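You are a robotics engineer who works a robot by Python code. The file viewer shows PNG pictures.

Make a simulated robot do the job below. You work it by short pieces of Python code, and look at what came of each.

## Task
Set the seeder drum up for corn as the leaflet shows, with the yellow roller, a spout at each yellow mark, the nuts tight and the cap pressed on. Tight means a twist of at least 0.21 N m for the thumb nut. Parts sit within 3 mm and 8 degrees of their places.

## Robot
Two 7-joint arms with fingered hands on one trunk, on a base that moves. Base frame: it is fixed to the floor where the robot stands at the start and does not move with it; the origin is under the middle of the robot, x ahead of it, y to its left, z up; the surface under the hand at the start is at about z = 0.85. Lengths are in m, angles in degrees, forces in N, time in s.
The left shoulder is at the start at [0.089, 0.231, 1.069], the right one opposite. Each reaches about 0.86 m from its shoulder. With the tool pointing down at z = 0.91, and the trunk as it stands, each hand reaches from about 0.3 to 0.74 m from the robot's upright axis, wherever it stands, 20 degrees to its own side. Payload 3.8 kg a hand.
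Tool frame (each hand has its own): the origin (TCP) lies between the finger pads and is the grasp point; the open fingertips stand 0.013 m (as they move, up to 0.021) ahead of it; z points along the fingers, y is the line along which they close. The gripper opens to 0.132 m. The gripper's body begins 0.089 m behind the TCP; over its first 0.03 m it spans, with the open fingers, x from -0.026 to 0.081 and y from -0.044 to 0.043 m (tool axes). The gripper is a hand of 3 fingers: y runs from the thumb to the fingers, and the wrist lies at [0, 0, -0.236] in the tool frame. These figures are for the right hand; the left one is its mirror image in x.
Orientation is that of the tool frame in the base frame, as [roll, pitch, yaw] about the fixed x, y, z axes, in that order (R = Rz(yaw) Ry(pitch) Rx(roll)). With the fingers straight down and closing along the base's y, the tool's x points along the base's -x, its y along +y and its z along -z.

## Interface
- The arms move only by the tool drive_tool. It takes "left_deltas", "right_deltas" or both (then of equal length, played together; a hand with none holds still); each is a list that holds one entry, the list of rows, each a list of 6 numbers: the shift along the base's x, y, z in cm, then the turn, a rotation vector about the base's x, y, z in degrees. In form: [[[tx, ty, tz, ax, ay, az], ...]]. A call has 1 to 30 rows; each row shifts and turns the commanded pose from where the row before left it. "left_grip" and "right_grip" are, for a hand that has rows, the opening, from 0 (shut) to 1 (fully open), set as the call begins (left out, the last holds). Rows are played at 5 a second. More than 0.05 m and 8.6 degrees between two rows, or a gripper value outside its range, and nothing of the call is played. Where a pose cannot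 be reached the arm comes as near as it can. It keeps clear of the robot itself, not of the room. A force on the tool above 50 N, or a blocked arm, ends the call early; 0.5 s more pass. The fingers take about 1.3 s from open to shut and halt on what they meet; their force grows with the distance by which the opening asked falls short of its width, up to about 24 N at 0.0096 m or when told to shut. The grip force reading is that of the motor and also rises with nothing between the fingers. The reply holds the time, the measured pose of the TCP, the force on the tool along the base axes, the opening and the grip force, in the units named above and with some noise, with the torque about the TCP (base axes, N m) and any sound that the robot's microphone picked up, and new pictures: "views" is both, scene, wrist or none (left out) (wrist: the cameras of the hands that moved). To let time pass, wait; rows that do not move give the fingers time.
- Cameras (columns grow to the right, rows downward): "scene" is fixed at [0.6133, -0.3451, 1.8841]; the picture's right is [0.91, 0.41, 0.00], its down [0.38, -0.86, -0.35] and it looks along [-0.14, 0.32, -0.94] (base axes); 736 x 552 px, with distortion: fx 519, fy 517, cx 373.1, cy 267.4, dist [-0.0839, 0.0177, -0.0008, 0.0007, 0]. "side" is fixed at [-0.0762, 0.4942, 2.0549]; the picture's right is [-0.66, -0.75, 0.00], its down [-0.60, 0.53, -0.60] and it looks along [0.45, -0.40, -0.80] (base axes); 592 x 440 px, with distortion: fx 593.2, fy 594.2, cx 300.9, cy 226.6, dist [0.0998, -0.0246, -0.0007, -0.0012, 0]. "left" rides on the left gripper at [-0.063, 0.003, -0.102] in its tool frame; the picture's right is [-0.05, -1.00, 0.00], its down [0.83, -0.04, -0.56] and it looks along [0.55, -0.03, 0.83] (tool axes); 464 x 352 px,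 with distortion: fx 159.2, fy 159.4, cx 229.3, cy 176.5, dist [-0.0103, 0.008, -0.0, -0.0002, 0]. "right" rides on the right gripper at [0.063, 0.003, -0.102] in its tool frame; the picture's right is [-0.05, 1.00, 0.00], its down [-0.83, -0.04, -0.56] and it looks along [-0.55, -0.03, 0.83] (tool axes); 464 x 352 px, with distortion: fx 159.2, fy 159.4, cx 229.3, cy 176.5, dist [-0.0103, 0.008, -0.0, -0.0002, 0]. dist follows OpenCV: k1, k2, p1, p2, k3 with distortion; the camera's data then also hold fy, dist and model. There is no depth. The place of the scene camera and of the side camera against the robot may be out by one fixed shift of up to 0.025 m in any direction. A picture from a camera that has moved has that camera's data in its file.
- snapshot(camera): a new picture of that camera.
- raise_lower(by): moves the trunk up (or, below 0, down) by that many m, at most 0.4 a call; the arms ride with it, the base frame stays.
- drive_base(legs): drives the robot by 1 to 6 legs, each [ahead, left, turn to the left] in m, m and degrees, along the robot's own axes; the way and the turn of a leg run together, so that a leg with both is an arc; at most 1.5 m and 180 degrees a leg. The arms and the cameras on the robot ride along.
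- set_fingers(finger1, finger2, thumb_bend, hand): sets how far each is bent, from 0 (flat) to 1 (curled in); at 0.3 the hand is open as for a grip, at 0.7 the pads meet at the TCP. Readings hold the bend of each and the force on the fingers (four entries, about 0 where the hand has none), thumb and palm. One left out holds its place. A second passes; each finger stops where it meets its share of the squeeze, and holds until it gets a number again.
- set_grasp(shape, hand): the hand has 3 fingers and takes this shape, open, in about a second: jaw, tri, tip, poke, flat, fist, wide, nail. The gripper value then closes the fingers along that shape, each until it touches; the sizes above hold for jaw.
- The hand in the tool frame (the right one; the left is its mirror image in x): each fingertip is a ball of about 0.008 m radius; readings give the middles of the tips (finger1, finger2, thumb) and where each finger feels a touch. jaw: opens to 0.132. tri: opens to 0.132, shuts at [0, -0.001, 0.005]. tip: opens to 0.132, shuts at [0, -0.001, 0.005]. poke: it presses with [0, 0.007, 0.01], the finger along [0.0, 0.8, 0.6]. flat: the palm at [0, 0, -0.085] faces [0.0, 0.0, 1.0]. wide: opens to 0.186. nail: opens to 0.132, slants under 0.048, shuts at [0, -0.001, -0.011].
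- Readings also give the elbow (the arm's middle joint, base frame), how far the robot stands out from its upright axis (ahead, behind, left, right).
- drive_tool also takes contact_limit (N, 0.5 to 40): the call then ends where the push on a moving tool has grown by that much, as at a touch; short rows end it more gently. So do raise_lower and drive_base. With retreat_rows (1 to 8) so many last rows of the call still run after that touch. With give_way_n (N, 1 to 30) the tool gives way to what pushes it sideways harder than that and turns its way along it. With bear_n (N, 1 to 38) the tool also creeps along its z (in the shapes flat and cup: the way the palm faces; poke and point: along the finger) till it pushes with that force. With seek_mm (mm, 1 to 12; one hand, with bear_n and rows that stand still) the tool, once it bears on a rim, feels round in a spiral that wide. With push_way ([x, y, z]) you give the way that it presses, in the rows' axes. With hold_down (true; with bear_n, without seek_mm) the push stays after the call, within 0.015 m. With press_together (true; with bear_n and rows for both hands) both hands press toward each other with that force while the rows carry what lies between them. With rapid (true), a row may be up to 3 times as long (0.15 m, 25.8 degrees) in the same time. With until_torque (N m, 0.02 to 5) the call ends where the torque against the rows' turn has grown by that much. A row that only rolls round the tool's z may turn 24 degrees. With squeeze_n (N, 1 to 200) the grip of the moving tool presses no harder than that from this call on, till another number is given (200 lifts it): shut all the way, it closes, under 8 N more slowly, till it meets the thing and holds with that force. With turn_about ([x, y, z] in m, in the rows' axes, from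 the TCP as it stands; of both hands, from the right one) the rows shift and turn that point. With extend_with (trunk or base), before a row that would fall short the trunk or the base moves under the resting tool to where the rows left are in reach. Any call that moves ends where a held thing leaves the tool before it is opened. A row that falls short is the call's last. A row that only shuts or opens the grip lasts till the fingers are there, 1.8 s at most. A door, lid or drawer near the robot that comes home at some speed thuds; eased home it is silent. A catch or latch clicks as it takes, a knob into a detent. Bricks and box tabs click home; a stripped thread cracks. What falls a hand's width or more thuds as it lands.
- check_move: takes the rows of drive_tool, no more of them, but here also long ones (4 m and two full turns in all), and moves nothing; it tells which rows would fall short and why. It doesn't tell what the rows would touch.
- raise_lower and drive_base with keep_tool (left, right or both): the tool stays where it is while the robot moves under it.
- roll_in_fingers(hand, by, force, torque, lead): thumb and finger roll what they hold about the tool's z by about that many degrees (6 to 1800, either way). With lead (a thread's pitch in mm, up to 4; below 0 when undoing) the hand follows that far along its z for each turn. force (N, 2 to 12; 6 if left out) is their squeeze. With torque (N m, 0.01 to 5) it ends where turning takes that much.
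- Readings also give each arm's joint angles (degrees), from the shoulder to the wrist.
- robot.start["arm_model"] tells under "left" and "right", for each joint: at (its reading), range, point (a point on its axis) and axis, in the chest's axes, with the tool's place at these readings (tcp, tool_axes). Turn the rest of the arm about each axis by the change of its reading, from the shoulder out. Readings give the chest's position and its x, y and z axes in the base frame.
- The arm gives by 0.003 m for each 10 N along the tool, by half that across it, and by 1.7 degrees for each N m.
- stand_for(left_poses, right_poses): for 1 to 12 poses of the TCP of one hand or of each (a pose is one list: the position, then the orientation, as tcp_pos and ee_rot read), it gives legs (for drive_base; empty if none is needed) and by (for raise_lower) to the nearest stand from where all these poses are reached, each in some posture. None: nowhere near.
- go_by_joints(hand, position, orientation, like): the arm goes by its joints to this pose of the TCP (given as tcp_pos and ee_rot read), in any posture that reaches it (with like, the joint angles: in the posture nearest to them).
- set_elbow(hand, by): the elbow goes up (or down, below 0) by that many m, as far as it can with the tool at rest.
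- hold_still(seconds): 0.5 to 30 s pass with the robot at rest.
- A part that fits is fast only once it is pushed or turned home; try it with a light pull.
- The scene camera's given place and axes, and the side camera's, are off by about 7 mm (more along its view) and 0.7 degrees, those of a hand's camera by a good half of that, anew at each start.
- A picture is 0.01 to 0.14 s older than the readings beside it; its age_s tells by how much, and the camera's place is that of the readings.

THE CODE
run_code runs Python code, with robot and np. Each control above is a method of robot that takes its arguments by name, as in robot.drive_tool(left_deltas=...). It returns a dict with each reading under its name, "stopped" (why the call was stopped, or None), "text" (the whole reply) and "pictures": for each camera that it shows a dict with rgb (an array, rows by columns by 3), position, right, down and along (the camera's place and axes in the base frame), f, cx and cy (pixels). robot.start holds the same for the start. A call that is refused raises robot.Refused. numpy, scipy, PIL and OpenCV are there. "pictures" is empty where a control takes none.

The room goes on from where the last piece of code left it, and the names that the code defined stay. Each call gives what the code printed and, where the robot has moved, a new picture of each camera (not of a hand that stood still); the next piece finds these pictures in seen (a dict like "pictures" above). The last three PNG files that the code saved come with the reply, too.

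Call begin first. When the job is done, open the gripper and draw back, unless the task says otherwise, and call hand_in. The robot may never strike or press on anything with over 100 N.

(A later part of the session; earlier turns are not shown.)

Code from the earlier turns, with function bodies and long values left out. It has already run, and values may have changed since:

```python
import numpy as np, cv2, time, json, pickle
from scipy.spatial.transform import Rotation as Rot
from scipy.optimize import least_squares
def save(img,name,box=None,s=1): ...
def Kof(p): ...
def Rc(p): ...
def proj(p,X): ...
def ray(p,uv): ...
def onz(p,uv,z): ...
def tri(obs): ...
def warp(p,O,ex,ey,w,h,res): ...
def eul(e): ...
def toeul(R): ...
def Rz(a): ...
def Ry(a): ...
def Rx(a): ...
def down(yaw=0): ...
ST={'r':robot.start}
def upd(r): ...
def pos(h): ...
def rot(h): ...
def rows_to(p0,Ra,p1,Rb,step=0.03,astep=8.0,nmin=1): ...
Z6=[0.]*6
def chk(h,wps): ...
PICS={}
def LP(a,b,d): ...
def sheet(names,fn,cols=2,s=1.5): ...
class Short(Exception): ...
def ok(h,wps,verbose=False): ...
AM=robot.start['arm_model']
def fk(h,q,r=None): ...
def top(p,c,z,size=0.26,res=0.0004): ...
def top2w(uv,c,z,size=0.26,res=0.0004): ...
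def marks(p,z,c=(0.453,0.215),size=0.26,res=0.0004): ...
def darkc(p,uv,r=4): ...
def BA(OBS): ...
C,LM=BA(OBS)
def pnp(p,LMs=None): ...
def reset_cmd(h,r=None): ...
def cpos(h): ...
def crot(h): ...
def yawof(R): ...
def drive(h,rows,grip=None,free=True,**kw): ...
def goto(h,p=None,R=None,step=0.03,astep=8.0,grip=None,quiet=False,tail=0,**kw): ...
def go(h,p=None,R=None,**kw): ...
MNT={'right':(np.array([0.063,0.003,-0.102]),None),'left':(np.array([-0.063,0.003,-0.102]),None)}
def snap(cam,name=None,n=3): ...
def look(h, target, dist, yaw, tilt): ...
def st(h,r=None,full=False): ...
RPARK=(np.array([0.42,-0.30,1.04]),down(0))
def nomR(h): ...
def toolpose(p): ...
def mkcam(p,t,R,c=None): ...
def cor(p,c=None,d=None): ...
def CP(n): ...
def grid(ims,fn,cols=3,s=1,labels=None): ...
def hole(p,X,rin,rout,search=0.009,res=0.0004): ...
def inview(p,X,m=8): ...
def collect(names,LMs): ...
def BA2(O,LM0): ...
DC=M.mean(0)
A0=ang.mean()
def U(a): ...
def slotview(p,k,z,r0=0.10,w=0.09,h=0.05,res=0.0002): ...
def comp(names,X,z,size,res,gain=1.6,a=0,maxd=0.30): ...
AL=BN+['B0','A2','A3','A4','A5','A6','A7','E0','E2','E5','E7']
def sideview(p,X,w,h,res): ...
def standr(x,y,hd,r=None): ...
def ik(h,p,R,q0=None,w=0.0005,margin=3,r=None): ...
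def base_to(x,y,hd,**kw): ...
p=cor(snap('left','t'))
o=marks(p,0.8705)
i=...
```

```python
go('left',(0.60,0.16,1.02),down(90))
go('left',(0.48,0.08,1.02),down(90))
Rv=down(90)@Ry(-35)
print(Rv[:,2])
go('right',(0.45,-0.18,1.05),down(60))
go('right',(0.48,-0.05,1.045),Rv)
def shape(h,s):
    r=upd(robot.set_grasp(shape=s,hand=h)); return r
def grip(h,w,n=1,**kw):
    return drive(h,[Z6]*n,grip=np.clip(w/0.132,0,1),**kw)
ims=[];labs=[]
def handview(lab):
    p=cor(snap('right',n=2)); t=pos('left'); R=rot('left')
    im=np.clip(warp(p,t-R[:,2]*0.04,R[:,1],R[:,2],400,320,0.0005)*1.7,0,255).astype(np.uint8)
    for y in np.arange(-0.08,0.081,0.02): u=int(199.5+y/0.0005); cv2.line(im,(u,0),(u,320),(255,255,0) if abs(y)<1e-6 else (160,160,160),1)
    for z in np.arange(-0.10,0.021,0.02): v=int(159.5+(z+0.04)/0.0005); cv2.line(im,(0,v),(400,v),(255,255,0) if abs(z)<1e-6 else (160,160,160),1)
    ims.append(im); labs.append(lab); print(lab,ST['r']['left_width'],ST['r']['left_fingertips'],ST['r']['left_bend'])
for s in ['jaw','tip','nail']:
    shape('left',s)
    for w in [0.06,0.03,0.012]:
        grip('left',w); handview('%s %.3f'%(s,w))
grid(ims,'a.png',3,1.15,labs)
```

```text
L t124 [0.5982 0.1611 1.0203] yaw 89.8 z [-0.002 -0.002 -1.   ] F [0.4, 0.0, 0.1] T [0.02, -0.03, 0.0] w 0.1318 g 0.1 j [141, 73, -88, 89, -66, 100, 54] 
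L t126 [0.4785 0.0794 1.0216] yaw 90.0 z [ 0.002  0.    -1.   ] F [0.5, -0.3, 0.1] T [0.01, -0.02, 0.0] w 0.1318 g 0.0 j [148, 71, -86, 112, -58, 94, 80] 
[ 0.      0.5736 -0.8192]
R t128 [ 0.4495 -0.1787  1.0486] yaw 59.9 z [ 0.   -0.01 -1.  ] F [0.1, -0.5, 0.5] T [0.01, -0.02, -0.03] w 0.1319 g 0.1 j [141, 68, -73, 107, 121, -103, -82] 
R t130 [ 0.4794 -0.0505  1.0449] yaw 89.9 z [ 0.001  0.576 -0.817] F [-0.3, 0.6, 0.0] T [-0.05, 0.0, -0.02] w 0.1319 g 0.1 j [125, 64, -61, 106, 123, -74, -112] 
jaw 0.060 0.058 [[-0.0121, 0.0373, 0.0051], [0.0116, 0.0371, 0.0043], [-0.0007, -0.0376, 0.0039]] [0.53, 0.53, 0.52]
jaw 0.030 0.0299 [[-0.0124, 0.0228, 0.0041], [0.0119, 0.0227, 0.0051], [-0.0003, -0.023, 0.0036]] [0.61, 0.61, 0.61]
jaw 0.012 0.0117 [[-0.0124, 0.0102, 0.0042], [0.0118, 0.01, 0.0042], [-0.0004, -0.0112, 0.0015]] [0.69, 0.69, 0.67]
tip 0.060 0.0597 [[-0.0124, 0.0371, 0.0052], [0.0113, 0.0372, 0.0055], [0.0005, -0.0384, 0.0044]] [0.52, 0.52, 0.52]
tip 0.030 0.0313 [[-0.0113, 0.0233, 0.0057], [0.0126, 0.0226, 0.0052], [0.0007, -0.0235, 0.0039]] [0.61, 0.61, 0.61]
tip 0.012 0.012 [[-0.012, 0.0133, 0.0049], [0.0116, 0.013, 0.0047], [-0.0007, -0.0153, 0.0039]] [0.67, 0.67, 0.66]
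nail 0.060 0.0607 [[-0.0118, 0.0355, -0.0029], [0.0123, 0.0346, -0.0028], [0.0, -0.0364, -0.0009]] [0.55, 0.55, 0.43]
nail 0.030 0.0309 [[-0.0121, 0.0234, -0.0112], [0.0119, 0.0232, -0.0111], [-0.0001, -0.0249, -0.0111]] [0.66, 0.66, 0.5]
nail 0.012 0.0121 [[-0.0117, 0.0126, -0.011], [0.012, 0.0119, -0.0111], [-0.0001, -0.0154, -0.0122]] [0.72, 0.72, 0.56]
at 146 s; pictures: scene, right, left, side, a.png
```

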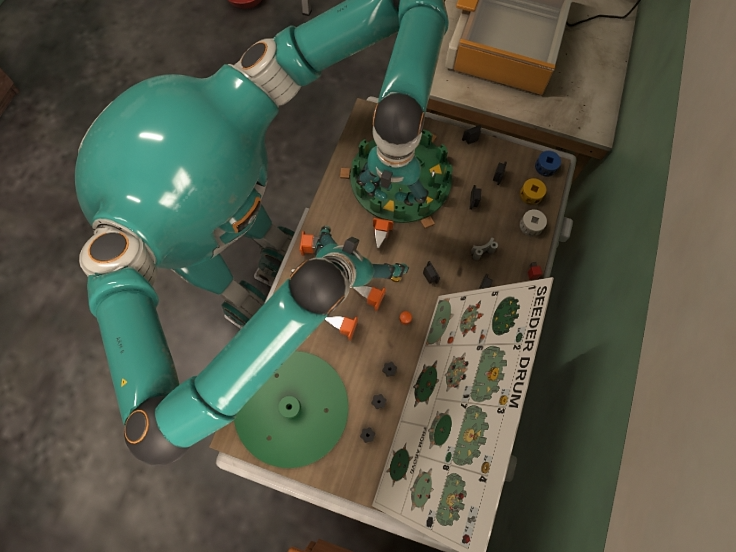

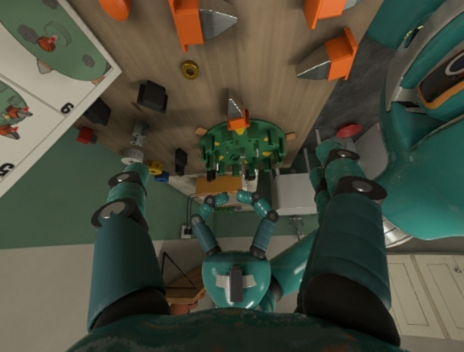

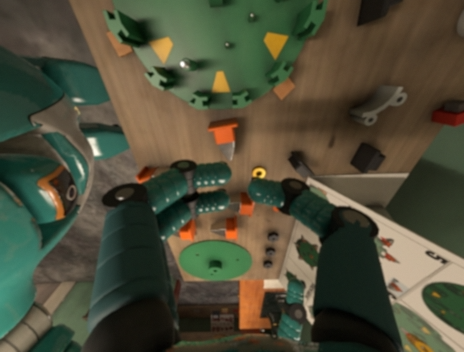

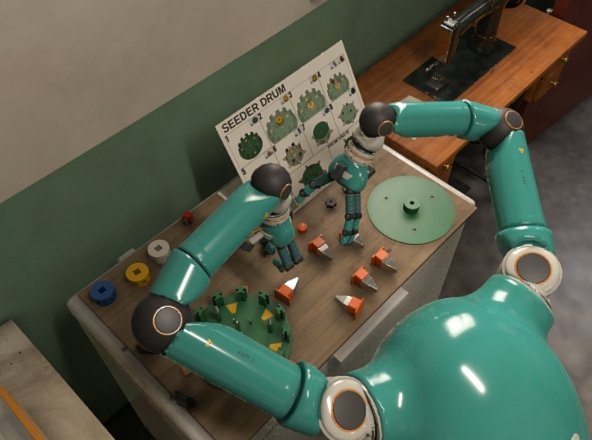

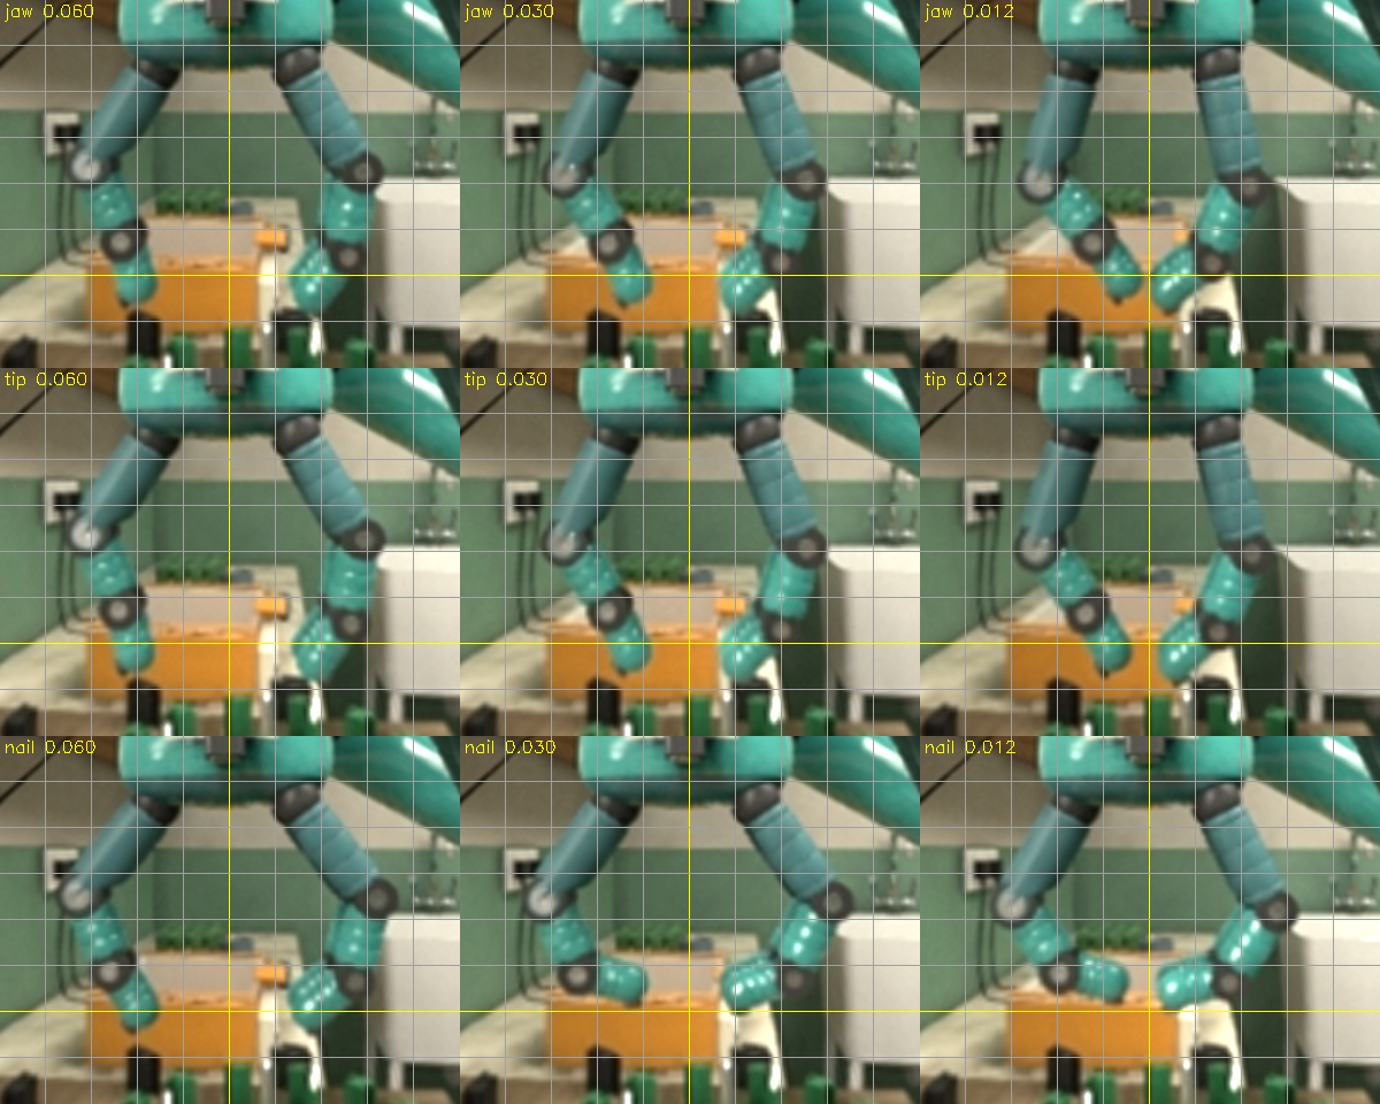

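```python
shape('left','jaw')
go('right',(0.45,-0.18,1.05),down(60)); go('right',*RPARK)
FN=['F%d'%i for i in range(5)]
ims=[top(CP(n),LM['Y'],0.8925,0.06,0.00015) for n in ['F1','F3','C3','C5','E0','E2']]
def sqang(im,res):
    g=im.astype(np.float32).max(2); n=g.shape[0]; yy,xx=np.mgrid[:n,:n]-(n-1)/2
    hi=np.median(g[(np.hypot(xx,yy)*res>0.014)&(np.hypot(xx,yy)*res<0.02)]); lo=np.percentile(g[np.hypot(xx,yy)*res<0.006],70)
    w=np.clip(((hi-g)/(hi-lo)-0.35)/0.3,0,1)*(np.hypot(xx,yy)*res<0.014)
    cx,cy=(w*xx).sum()/w.sum(),(w*yy).sum()/w.sum()
    z=(-(yy-cy))+1j*(-(xx-cx)); a=np.degrees(np.angle(-(w*z**4).sum()))/4
    return a,np.sqrt(w.sum())*res,-cy*res,-cx*res
for im in ims: print(np.array(sqang(im,0.00015)))
grid(ims,'a.png',3)
ims=[];labs=[]
for a in (0,120,240):
    for z in (0.905,0.91,0.92,0.925,0.93,0.935):
        X=DC+U(A0-30+a)*0.068; ims.append(comp(AL,X,z,0.04,0.0002,1.5,A0-30+a)); labs.append('%d %.3f'%(a,z))
for im in ims: cv2.drawMarker(im,(100,100),(255,0,0),0,200,1)
grid(ims,'b.png',6,1,labs)
```

```text
R t149 [ 0.4489 -0.181   1.0507] yaw 60.0 z [ 0.     0.004 -1.   ] F [-0.3, -0.6, 0.6] T [-0.01, -0.02, 0.0] w 0.1319 g 0.0 j [141, 68, -73, 107, 121, -103, -82] 
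R t151 [ 0.4183 -0.3008  1.0389] yaw -0.2 z [ 0.005 -0.    -1.   ] F [-0.5, 0.4, 0.5] T [-0.01, -0.06, 0.0] w 0.1319 g 0.0 j [142, 89, -78, 115, 121, -104, -37] 
[-4.3387  0.0145  0.0003 -0.0002]
[-4.0555  0.0146  0.0007 -0.0003]
[-4.2274  0.0144 -0.      0.0001]
[-3.7289  0.0145  0.0002  0.0004]
[-3.7276  0.0143  0.0001 -0.0002]
[-3.38    0.0143 -0.     -0.    ]
at 151 s; pictures: scene, right, left, side, a.png, b.png
```

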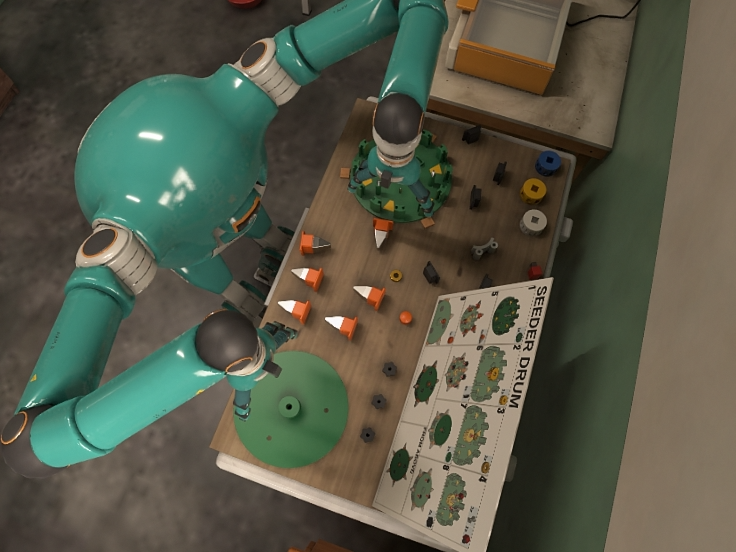

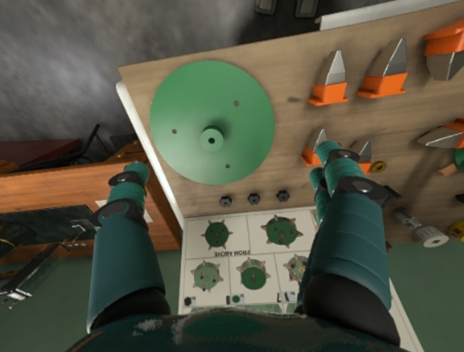

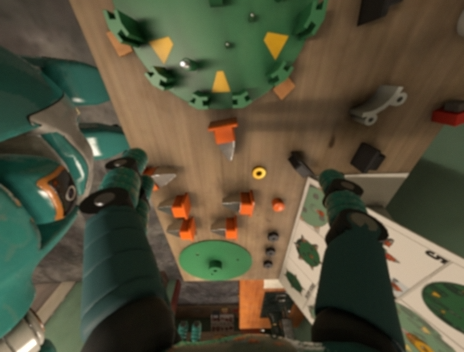

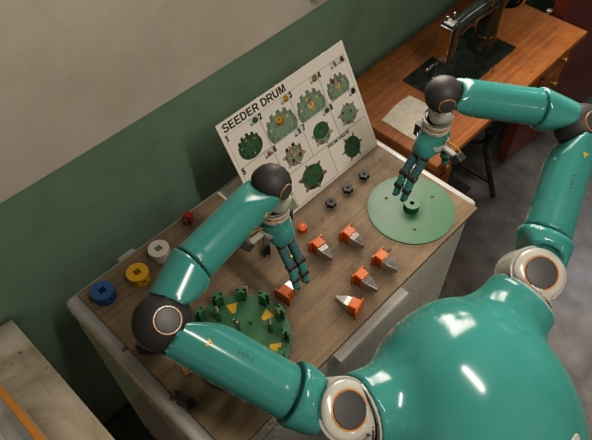

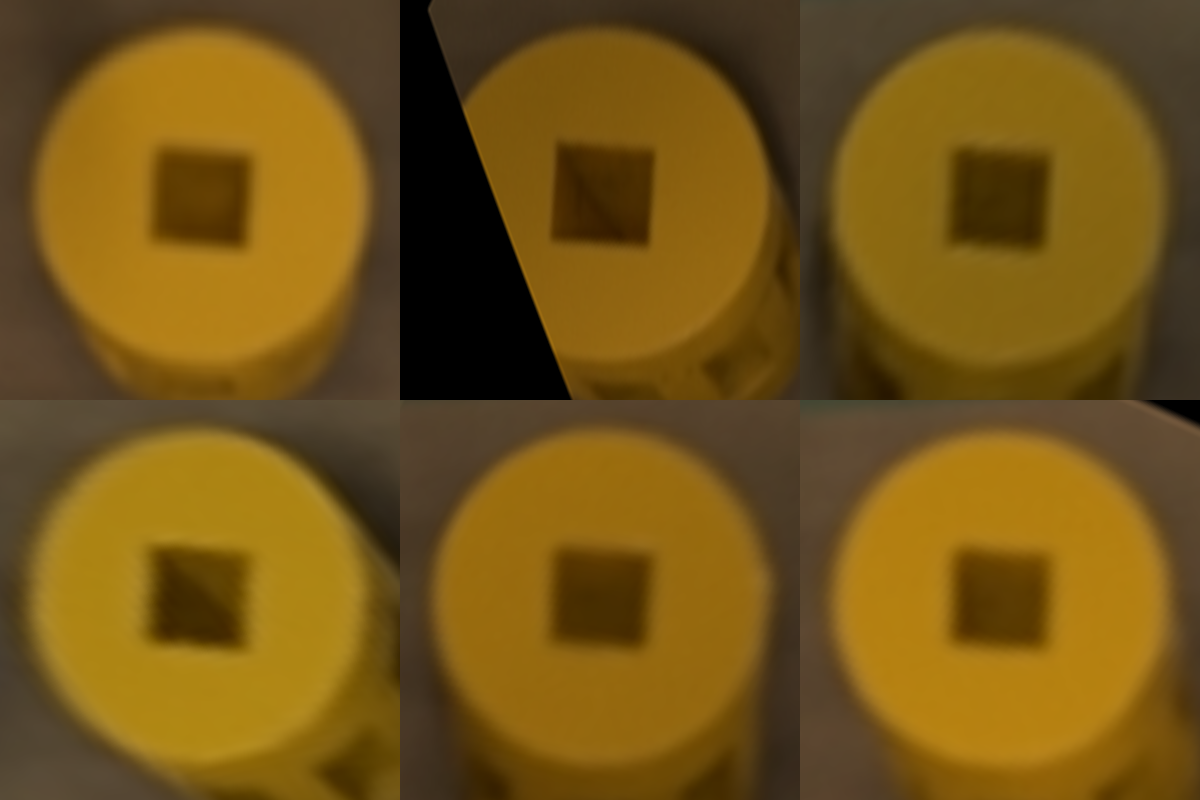

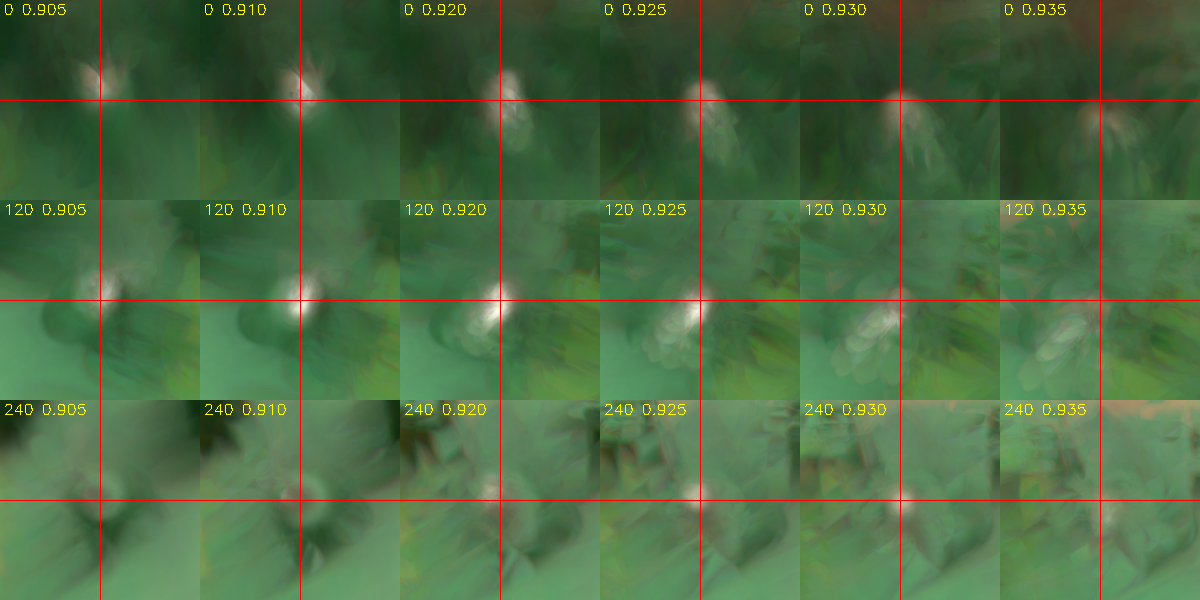

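```python
L='left'; Rr='right'
ZT=0.8625
grip(L,0.068)
go(L,(0.60,0.2,1.0),down(116))
Yp=LM['Y'].copy()
go(L,(Yp[0],Yp[1],0.93),down(116),tail=2)
p=cor(snap(L,'t')); im=top(p,Yp,0.8925,0.06,0.00015); print(np.array(sqang(im,0.00015)))
g=Yp-down(116)[:,1]*0.0005
r=go(L,(g[0],g[1],0.888),down(116),step=0.01,contact_limit=4,tail=2); st(L,full=True)
p=cor(snap(L,'t')); im2=top(p,Yp,0.8925,0.06,0.00015); print(np.array(sqang(im2,0.00015)))
grid([im,im2],'a.png',2)
```

```text
L t154 [0.6    0.2018 0.9988] yaw 116.1 z [ 0.001 -0.005 -1.   ] F [-0.4, -0.5, 0.7] T [-0.01, 0.0, -0.01] w 0.0675 g 0.0 j [141, 79, -93, 92, -66, 97, 76] 
L t156 [0.7342 0.2904 0.9294] yaw 116.1 z [ 0.001 -0.005 -1.   ] F [0.3, 0.47, -0.27] T [0.03, 0.0, 0.03] w 0.0675 g 0.0 j [128, 66, -94, 51, -72, 94, 45] 
[-25.6977   0.0168  -0.0006   0.0003]
L t158 [0.7334 0.289  0.888 ] yaw 116.1 z [ 0.002 -0.005 -1.   ] F [-0.04, 0.01, 0.07] T [0.0, 0.0, -0.03] w 0.0675 g 0.2 j [124, 67, -94, 55, -72, 89, 46] 
L t158 [0.7334 0.289  0.888 ] yaw 116.1 z [ 0.002 -0.005 -1.   ] F [-0.04, 0.01, 0.07] T [0.0, 0.0, -0.03] w 0.0675 g 0.2 j [124, 67, -94, 55, -72, 89, 46] 
   el [0.4455, 0.3662, 1.1201] tips [[-0.0116, 0.0423, 0.0049], [0.0122, 0.0415, 0.0047], [-0.0002, -0.0423, 0.0039]] ff [0.0, 0.1, 0.0, 0.0, 0.1, 0.0] bend [0.5, 0.5, 0.49]
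[-27.6299   0.0165   0.001    0.0009]
at 159 s; pictures: scene, left, side, a.png
```

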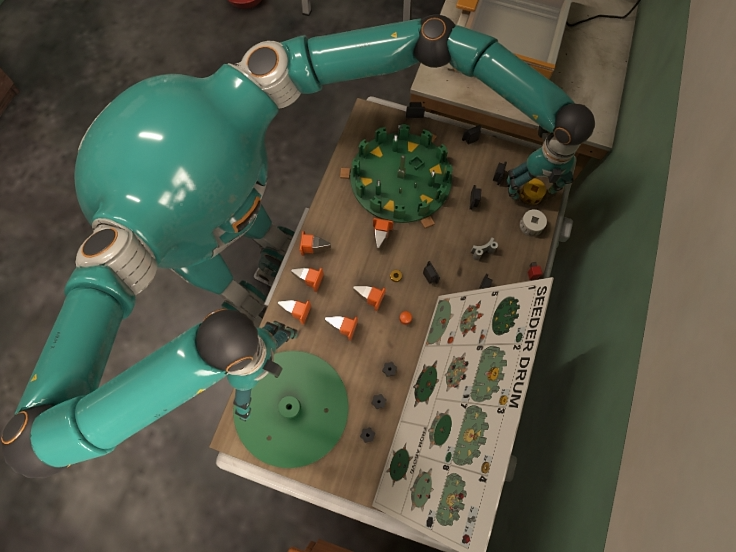

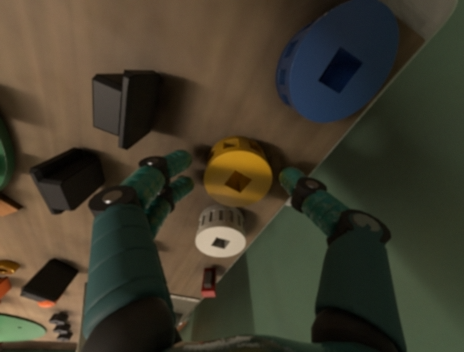

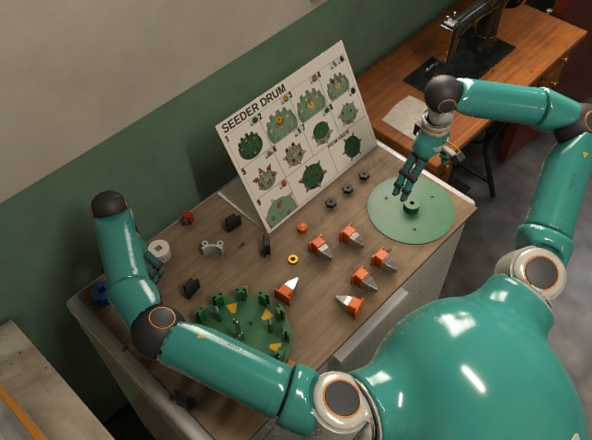

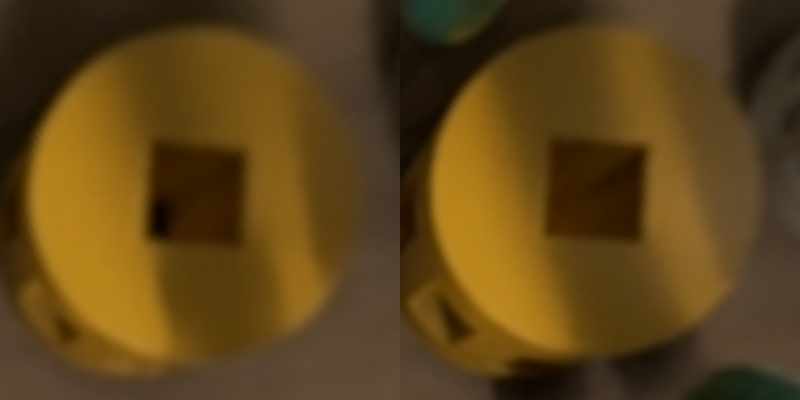

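```python
lib7 = r'''
from scipy.optimize import minimize
from scipy import ndimage as ndi
def poly(P,z=0,closed=True,pol=0):
    P=[np.r_[p,z] if len(p)==2 else np.array(p,float) for p in P]
    return [(P[i],P[(i+1)%len(P)],pol) for i in range(len(P) if closed else len(P)-1)]
def circ(c,r,z=0,a0=0,a1=360,n=24,pol=0):
    a=np.radians(np.linspace(a0,a1,n+1)); return poly(list(np.c_[c[0]+r*np.cos(a),c[1]+r*np.sin(a)]),z,False,pol)
def rect(x0,x1,y0,y1,z=0,pol=0): return poly([(x0,y0),(x1,y0),(x1,y1),(x0,y1)],z,True,pol)
def limg(p):
    if 'log' not in p or p.get('logid')!=id(p['rgb']):
        g=np.sqrt(p['rgb'].astype(np.float32)+2); p['log']=np.stack([ndi.spline_filter(ndi.gaussian_filter(g[...,i],0.5),3) for i in range(3)]); p['logid']=id(p['rgb'])
    return p['log']
def segpts(segs,ds=0.001,trim=0.0006):
    Pts=[];T=[];I=[];pol=[]
    for i,(a,b,pl) in enumerate(segs):
        Ln=np.linalg.norm(b-a); tr=min(trim,Ln*0.15); n=max(2,int(Ln/ds)); t=(b-a)/Ln
        for s in np.linspace(tr,Ln-tr,n): Pts.append(a+t*s);T.append(t);I.append(i)
        pol.append(pl)
    return np.array(Pts),np.array(T),np.array(I),np.array(pol)
def escore(p,sp,t,R,h=0.7):
    Pts,T,I,pol=sp; X=Pts@R.T+t; uv=proj(p,X); d=proj(p,X+(T@R.T)*0.0005)-uv; d/=np.linalg.norm(d,axis=1,keepdims=True)+1e-9
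    nr=np.c_[d[:,1],-d[:,0]]; G=limg(p)
    a=uv+nr*h; b=uv-nr*h; co=np.r_[a,b][:,::-1].T
    v=np.stack([ndi.map_coordinates(G[i],co,order=3,prefilter=False,mode='nearest') for i in range(3)],1); df=v[:len(a)]-v[len(a):]
    cnt=np.bincount(I); m=np.stack([np.bincount(I,df[:,i]) for i in range(3)],1)/cnt[:,None]
    s=np.where(pol==0,np.linalg.norm(m,axis=1),pol*m.sum(1)/1.732)
    return (cnt*np.sign(s)*(np.sqrt(np.abs(s)+0.3)-np.sqrt(0.3))).sum()/cnt.sum()
def posem(x,t0,R0_):
    return t0+R0_@(np.array(x[:3])*1e-3), R0_@Rot.from_rotvec(np.radians(x[3:6])).as_matrix()
def efit(cams,segs,t0,R0_,free=(0,1,5),rng=2.0,arng=4.0,verbose=True):
    sp=segpts(segs); free=list(free); t0=np.asarray(t0,float)
    def full(y): x=np.zeros(6); x[free]=y; return x
    def f(y,h=0.7): 
        t,R=posem(full(y),t0,R0_); return -sum(escore(p,sp,t,R,h) for p in cams)/len(cams)
    sc_=np.array([rng if i<3 else arng for i in free]); rs=np.random.RandomState(0)
    cand=[np.zeros(len(free))]+[rs.uniform(-1,1,len(free))*sc_ for _ in range(40*len(free))]
    cand.sort(key=f); best=None
    for y0 in cand[:3]:
        s=minimize(f,y0,method='Nelder-Mead',options=dict(initial_simplex=np.vstack([y0,y0+np.diag(sc_*0.2)]),xatol=0.02,fatol=1e-4))
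        if best is None or s.fun<best.fun: best=s
    x=full(best.x); t,R=posem(x,t0,R0_)
    if verbose: print('fit d',x.round(2),'score %.2f'%-best.fun,'t',t,'ang %.1f'%np.degrees(np.arctan2(R[1,0],R[0,0])))
    return t,R
def overlay(p,items,center,half=40,s=6,gain=1.6,gam=0.8):
    c=proj(p,center); M=np.array([[s,0,-(c[0]-half)*s],[0,s,-(c[1]-half)*s]],float); n=int(2*half*s)
    im=cv2.warpAffine(np.ascontiguousarray(p['rgb']),M,(n,n),flags=cv2.INTER_CUBIC)
    im=np.clip(255*(im/255.*gain)**gam,0,255).astype(np.uint8)
    for k,(segs,t,R) in enumerate(items):
        for a,b,_ in segs:
            u=proj(p,np.array([a,b])@R.T+t)*s+M[:,2]
            cv2.line(im,tuple((u[0]*16).astype(int).tolist()),tuple((u[1]*16).astype(int).tolist()),[(0,255,255),(255,0,255),(255,255,0)][k%3],1,cv2.LINE_AA,4)
    return im
def toolcam(p):
    # the camera in the tool frame (independent of arm readings)
    return mkcam(p,np.zeros(3),np.eye(3))
def angof(R): return np.degrees(np.arctan2(R[1,0],R[0,0]))
'''
open('lib7.py','w').write(lib7); exec(lib7)
mROL=circ((0,0),0.025)+rect(-.00725,.00725,-.00725,.00725)
t,R=efit([p],mROL,Yp,Rz(-4))
r=grip(L,0,squeeze_n=12); r=drive(L,[Z6]*2); st(L,full=True)
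p2=cor(snap(L,'t2')); t2,R2=efit([p2],mROL,t,R)
r=go(L,cpos(L)+[0,0,0.03],step=0.01,tail=2); st(L,full=True)
p3=cor(snap(L,'t3')); t3,R3=efit([p3],mROL,t2+[0,0,0.03],R2)
grid([overlay(a,[(mROL,b,c)],b,45,5) for a,b,c in[(p,t,R),(p2,t2,R2),(p3,t3,R3)]],'a.png',3)
```

```text
fit d [1.39 0.81 0.   0.   0.   0.41] score 1.10 t [0.7345 0.2901 0.8925] ang -3.6
L t161 [0.7335 0.2891 0.888 ] yaw 116.1 z [ 0.002 -0.005 -1.   ] F [0.04, -0.01, -0.04] T [-0.03, 0.0, 0.02] w 0.042 g 12.3 j [124, 67, -94, 55, -72, 89, 46] 
   el [0.4455, 0.3662, 1.1201] tips [[-0.0119, 0.0288, 0.0049], [0.0124, 0.0293, 0.0056], [-0.0001, -0.0286, 0.003]] ff [5.5, 5.2, 0.1, 0.0, 10.9, 0.0] bend [0.57, 0.57, 0.57]
   >> left_touch: [[-0.0094, 0.0239, 0.003], [0.0087, 0.0232, 0.004], [0.0002, -0.0232, 0.0044]]
fit d [-1.59 -1.35  0.    0.    0.   -1.35] score 1.03 t [0.7328 0.2889 0.8925] ang -4.9
L t162 [0.7327 0.2909 0.9179] yaw 116.1 z [-0.002  0.003 -1.   ] F [0.12, 0.05, -0.83] T [0.01, -0.02, 0.02] w 0.0412 g 11.9 j [126, 66, -93, 52, -73, 93, 46] 
   >> left_touch: [[-0.0086, 0.0243, 0.0037], [0.0087, 0.0247, 0.0042], [0.0003, -0.023, 0.0031]]
L t162 [0.7327 0.2909 0.9179] yaw 116.1 z [-0.002  0.003 -1.   ] F [0.12, 0.05, -0.83] T [0.01, -0.02, 0.02] w 0.0412 g 11.9 j [126, 66, -93, 52, -73, 93, 46] 
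   el [0.4425, 0.3612, 1.1319] tips [[-0.0119, 0.0288, 0.0049], [0.0124, 0.0293, 0.0056], [-0.0001, -0.0286, 0.003]] ff [5.8, 5.8, 0.0, 0.1, 10.4, 0.0] bend [0.57, 0.57, 0.58]
   >> left_touch: [[-0.0086, 0.0243, 0.0037], [0.0087, 0.0247, 0.0042], [0.0003, -0.023, 0.0031]]
fit d [-0.03 -0.25  0.    0.    0.   -2.77] score 1.07 t [0.7328 0.2887 0.9225] ang -7.7
at 162 s; pictures: scene, left, side, a.png
```

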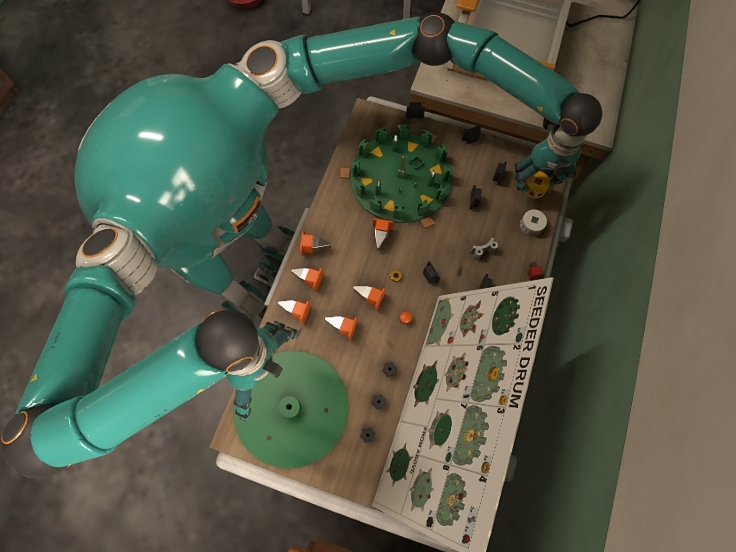

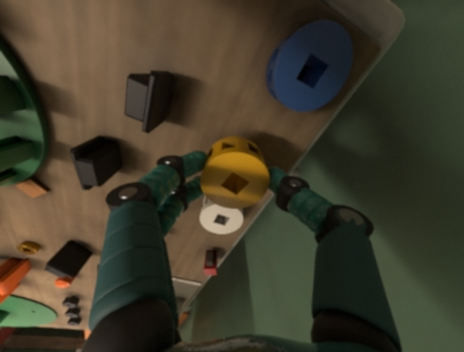

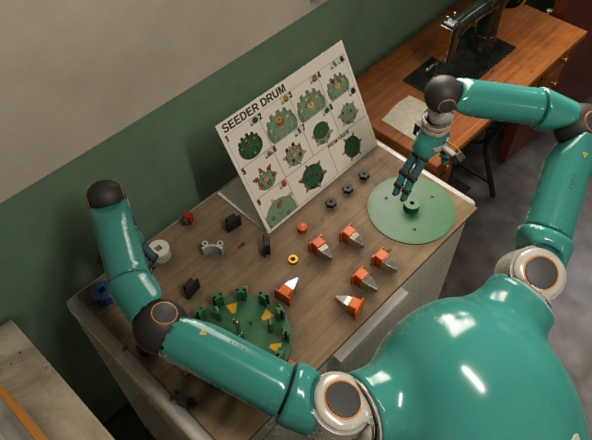

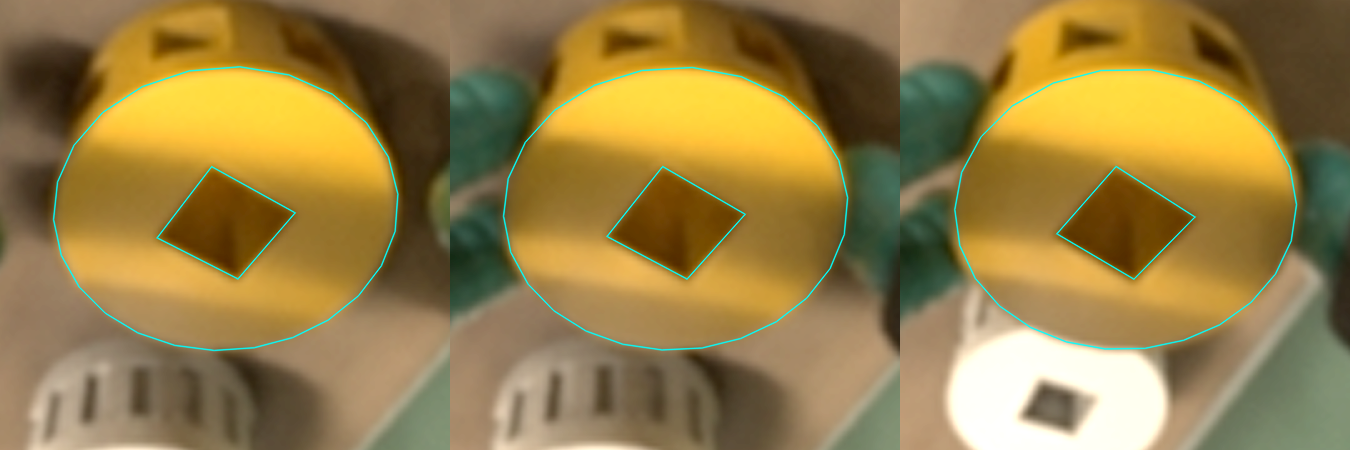

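```python
lib8 = r'''
def inhand(h,segs,t0,R0_,free=(0,1,5),p=None,**kw):
    p=p or snap(h,n=4); c=toolcam(p); t,R=efit([c],segs,t0,R0_,free,**kw); return t,R,c
def totool(p,t,R): 
    T=p['T']; return T[1].T@(t-T[0]),T[1].T@R
def drumsegs():
    # top faces of the 12 posts, drum frame (x to stud 0), z from the plate
    segs=[]
    for k in range(12):
        Rk=Rz(30*k)
        for s in(1,-1):
            P=[(.1043,s*.0279),(.1043,s*.0151),(.1013,s*.0151),(.1013,s*.0213),(.0947,s*.0213),(.0947,s*.0151),(.0917,s*.0151),(.0917,s*.0246)]
            for j,(a,b,_) in enumerate(poly(P,0.0397,False)):
                if j in(0,2,3,4,6): segs.append((Rk@a,Rk@b,0))
    return segs
def marksegs():
    segs=[]
    for k in range(6):
        for a,b,_ in poly([(.0655,-.0055),(.0905,-.0125),(.0905,.0125),(.0655,.0055)]): segs.append((Rz(30+60*k)@a,Rz(30+60*k)@b,0))
    return segs
def visible(p,segs,t,R,m=6,mask=True):
    out=[]
    for s in segs:
        X=R@((s[0]+s[1])/2)+t
        if not inview(p,X,m): continue
        if mask and p['cam'] in MNT:
            u,v=proj(p,X)
            if v>135 and (70<u<395): continue
            if v>300: continue
        out.append(s)
    return out
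'''
open('lib8.py','w').write(lib8); exec(lib8)
DRUM=[DC.copy(),Rz(A0-30)]
mPOST=drumsegs(); mMARK=marksegs()
for n in ['B1','B2','B4','A3','A4']:
    p=CP(n); t,R=efit([p],visible(p,mPOST,*DRUM),*DRUM,free=(0,1,2,5),rng=1,arng=1)
    t,R=efit([p],visible(p,mMARK,*DRUM),*DRUM,free=(0,1,2,5),rng=1,arng=1)
p=CP('B2'); save(overlay(p,[(mPOST,*DRUM),(mMARK,*DRUM)],DC+[0,0,.02],100,6),'a.png')
th,Rh=totool(p3,t3,R3); print(th)
go(L,cpos(L)+[0,0,0.075])
go(L,(DC[0]+0.01,DC[1],0.995),down(126),tail=2)
th2,Rh2,c=inhand(L,mROL,th,Rh,free=(0,1,2,3,4,5),arng=5)
print(Rh2)
th3,Rh3,c=inhand(L,mROL,th,Rh,free=(0,1,5),arng=8)
grid([overlay(c,[(mROL,th2,Rh2)],th2,45,6),overlay(c,[(mROL,th3,Rh3)],th2,45,6)],'b.png',2)
```

```text
fit d [-0.03  0.09 -0.69  0.    0.   -0.01] score 1.13 t [0.4532 0.2138 0.8698] ang 4.6
fit d [ 0.09  0.06 -0.69  0.    0.   -0.03] score 1.25 t [0.4533 0.2138 0.8698] ang 4.6
fit d [ 0.1  -0.01 -0.66  0.    0.    0.02] score 1.19 t [0.4533 0.2137 0.8698] ang 4.7
fit d [ 0.12 -0.05 -0.53  0.    0.    0.05] score 1.27 t [0.4534 0.2137 0.8699] ang 4.7
fit d [-0.16  0.07 -0.51  0.    0.    0.05] score 1.12 t [0.4531 0.2138 0.87  ] ang 4.7
fit d [-0.06  0.07 -0.72  0.    0.    0.06] score 1.22 t [0.4532 0.2138 0.8698] ang 4.7
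fit d [-0.34 -0.03 -0.79  0.    0.   -0.03] score 0.96 t [0.4529 0.2136 0.8697] ang 4.6
fit d [-0.22 -0.05 -0.22  0.    0.   -0.03] score 1.10 t [0.453  0.2136 0.8703] ang 4.6
fit d [-0.31 -0.17 -0.43  0.    0.    0.01] score 0.91 t [0.4529 0.2135 0.8701] ang 4.7
fit d [-0.26 -0.13 -0.11  0.    0.   -0.02] score 1.20 t [0.453  0.2135 0.8704] ang 4.6
[ 0.0012  0.0011 -0.0043]
L t163 [0.7331 0.2898 0.9922] yaw 116.1 z [-0.001  0.002 -1.   ] F [0.5, 0.1, -0.5] T [0.01, 0.01, 0.01] w 0.0412 g 12.2 j [133, 63, -92, 42, -74, 102, 41] 
   >> left_touch: [[-0.0088, 0.0242, 0.0036], [0.009, 0.024, 0.0042], [0.0, -0.0232, 0.0034]]
L t166 [0.4633 0.2123 0.9946] yaw 126.0 z [ 0.002 -0.    -1.   ] F [-0.87, 0.29, -0.68] T [-0.04, -0.01, 0.0] w 0.0412 g 11.7 j [146, 95, -89, 123, -61, 97, 103] 
   >> left_touch: [[-0.0088, 0.0231, 0.0058], [0.0086, 0.0236, 0.0041], [-0.0004, -0.0232, 0.0029]]
fit d [-1.2   1.26  3.36  1.16  0.75  0.73] score 1.35 t [-0.0005  0.0014 -0.0076] ang -56.9
[[ 0.5455 -0.8379  0.0195]
 [-0.838  -0.5456  0.0007]
 [ 0.0101 -0.0167 -0.9998]]
fit d [ 0.11 -0.31  0.    0.    0.    0.49] score 1.21 t [ 0.0015  0.0012 -0.0043] ang -56.7
at 166 s; pictures: scene, left, side, a.png, b.png
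```

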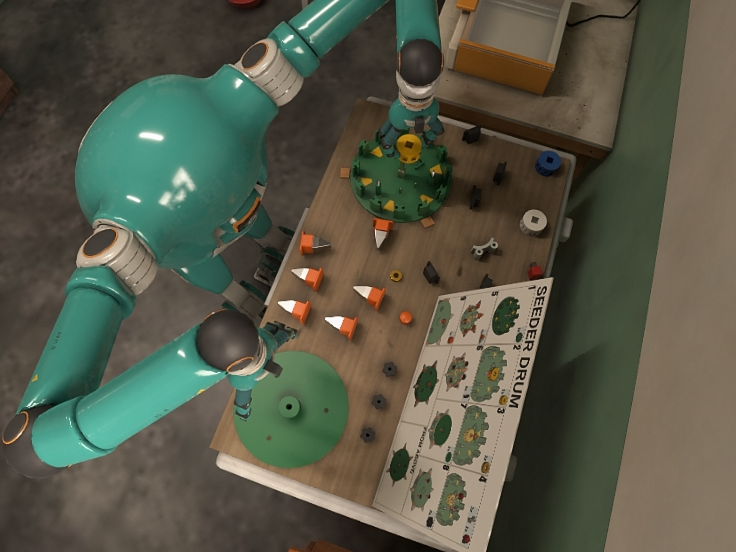

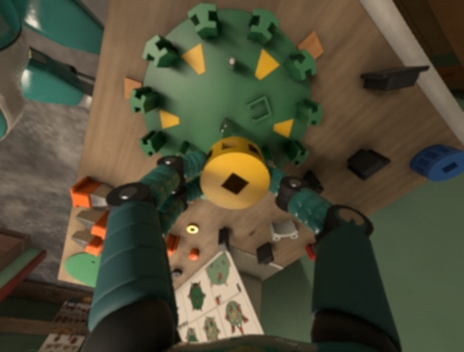

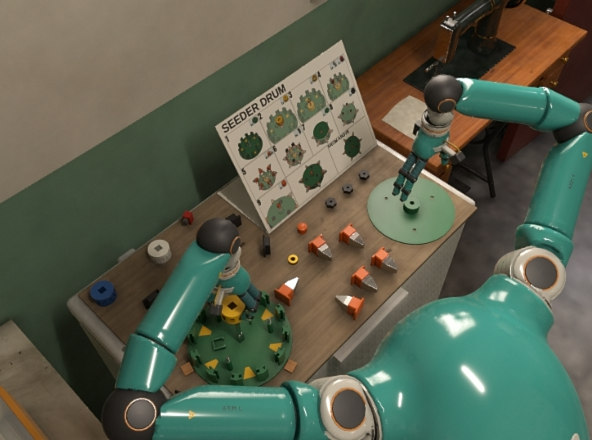

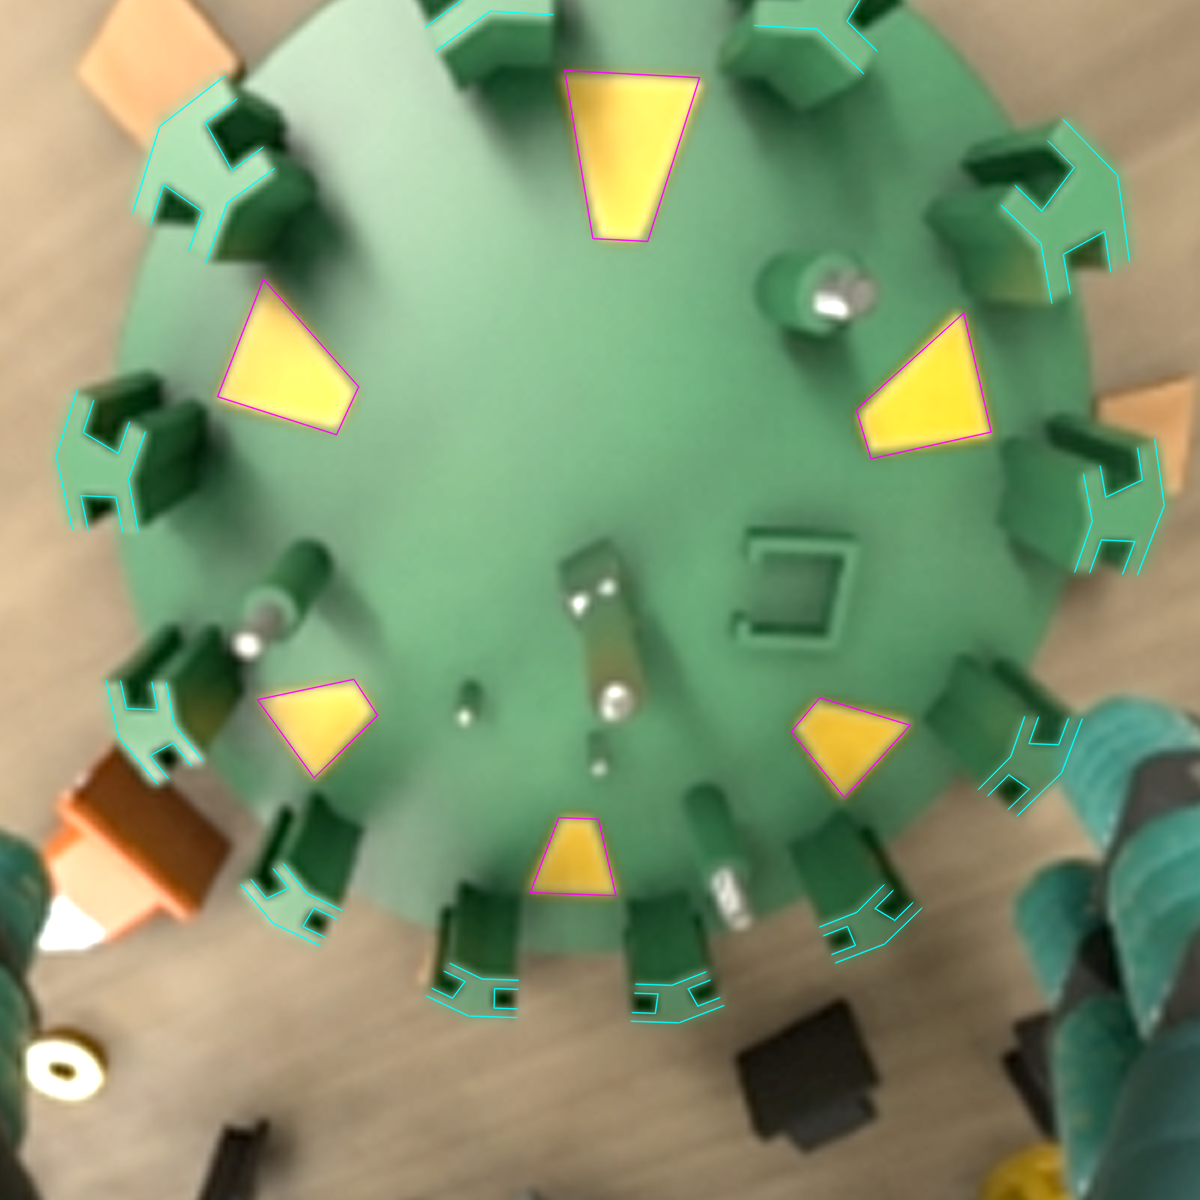

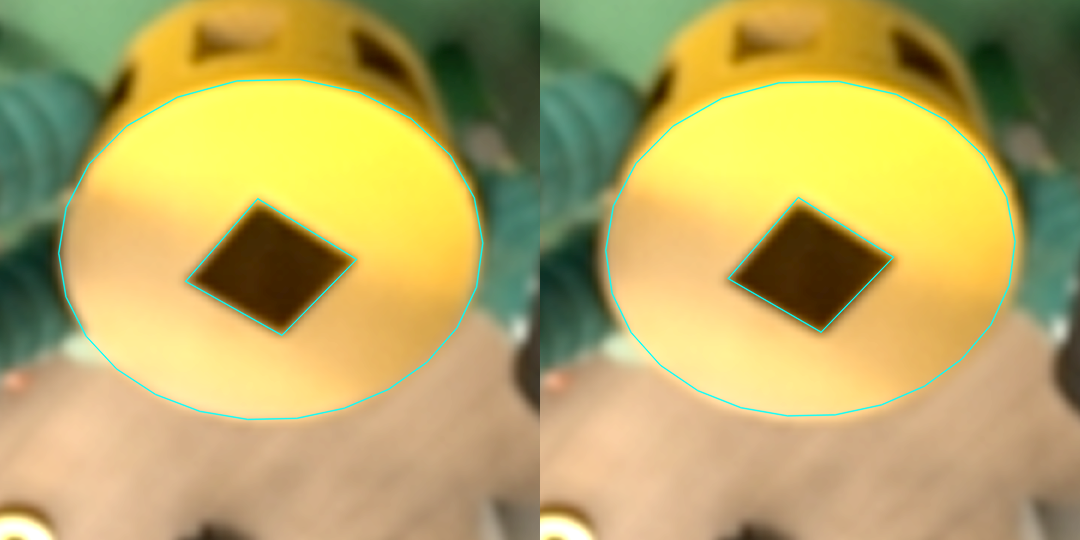

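```python
DRUM[0]=np.array([0.4532,0.2137,0.8700])
def reg(p,segs=None,verbose=False,free=(0,1,2)):
    # correct the hand picture's pose so that the drum model fits
    p=dict(p); p.pop('d',None); c=cor(p); segs=segs or (mPOST+mMARK)
    t,R=efit([c],visible(c,segs,*DRUM),*DRUM,free=free,rng=1.5,arng=0.5,verbose=verbose)
    p['d']=np.r_[DRUM[0]-t,0,0,0]; print('reg d',(p['d'][:3]*1e3).round(2)); return cor(p)
pl=reg(snap(L,n=4)); ps=cor(snap('scene',n=4)); pd=cor(snap('side',n=4))
T=pl['T']; t0=T[0]+T[1]@th2; Rw=Rz(angof(T[1]@Rh2))
t,R=efit([pl,ps,pd],mROL,t0,Rw,free=(0,1,2,5))
print(totool(pl,t,R)[0], T[0]-cpos(L))
grid([overlay(a,[(mROL,t,R)],t,h,240/h) for a,h in[(pl,45),(ps,22),(pd,22)]],'a.png',3)
```

```text
reg d [0.6  0.46 0.23]
fit d [ 0.45 -0.85 -1.68  0.    0.    0.21] score 1.40 t [0.4629 0.212  1.0011] ang 3.1
[ 0.0004  0.0015 -0.0059] [ 0.0007 -0.0004  0.0001]
Traceback (most recent call last):
  File "code35", line 12, in <module>
    grid([overlay(a,[(mROL,t,R)],t,h,240/h) for a,h in[(pl,45),(ps,22),(pd,22)]],'a.png',3)
    ~~~~^^^^^^^^^^^^^^^^^^^^^^^^^^^^^^^^^^^^^^^^^^^^^^^^^^^^^^^^^^^^^^^^^^^^^^^^^^^^^^^^^^^
ValueError: all the input array dimensions except for the concatenation axis must match exactly, but along dimension 0, the array at index 0 has size 480 and the array at index 1 has size 479
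at 166 s; pictures: none, as the robot has not moved
```

```python
def overlay(p,items,center,half=40,s=6,gain=1.6,gam=0.8):
    c=proj(p,center); M=np.array([[s,0,-(c[0]-half)*s],[0,s,-(c[1]-half)*s]],float); n=int(round(2*half*s))
    im=cv2.warpAffine(np.ascontiguousarray(p['rgb']),M,(n,n),flags=cv2.INTER_CUBIC)
    im=np.clip(255*(im/255.*gain)**gam,0,255).astype(np.uint8)
    for k,(segs,t,R) in enumerate(items):
        for a,b,_ in segs:
            u=proj(p,np.array([a,b])@R.T+t)*s+M[:,2]
            cv2.line(im,tuple((u[0]*16).astype(int).tolist()),tuple((u[1]*16).astype(int).tolist()),[(0,255,255),(255,0,255),(255,255,0)][k%3],1,cv2.LINE_AA,4)
    return im
th=np.array([0.0004,0.0015,-0.0059]); Rt=down(127.5)
tgt=np.r_[DRUM[0][:2],0]-Rt@th
go(L,(tgt[0],tgt[1],0.985),Rt,tail=2)
r=go(L,(tgt[0],tgt[1],0.93),Rt,step=0.005,contact_limit=3.5,tail=2)
pl=reg(snap(L,n=4)); T=pl['T']
t,R=efit([pl],mROL,T[0]+T[1]@th,Rz(4.65),free=(0,1,5)); print((t-DRUM[0])*1e3)
save(overlay(pl,[(mROL,t,R),(mPOST,*DRUM),(circ((0,0),0.005,0.079),*DRUM)],t,100,5),'a.png')
```

```text
L t166 [0.4542 0.2139 0.9848] yaw 127.4 z [ 0.001  0.001 -1.   ] F [-0.12, -0.03, -0.74] T [0.0, 0.04, 0.0] w 0.0412 g 12.8 j [146, 96, -89, 126, -61, 96, 105] 
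   >> left_touch: [[-0.0089, 0.0236, 0.0056], [0.0093, 0.0237, 0.0042], [-0.0002, -0.023, 0.0021]]
L t169 [0.4548 0.2146 0.9301] yaw 127.3 z [ 0.  0. -1.] F [0.09, -0.13, -0.45] T [0.0, 0.0, -0.02] w 0.0412 g 11.7 j [141, 97, -94, 131, -68, 88, 106] 
   >> left_touch: [[-0.0087, 0.0243, 0.0051], [0.009, 0.0237, 0.0044], [0.0003, -0.0235, 0.0023]]
reg d [0.   0.53 0.33]
fit d [ 0.29 -0.04  0.    0.    0.   -0.31] score 1.27 t [0.4539 0.2139 0.9365] ang 4.3
[ 0.7378  0.2384 66.5429]
at 169 s; pictures: scene, left, side, a.png
```

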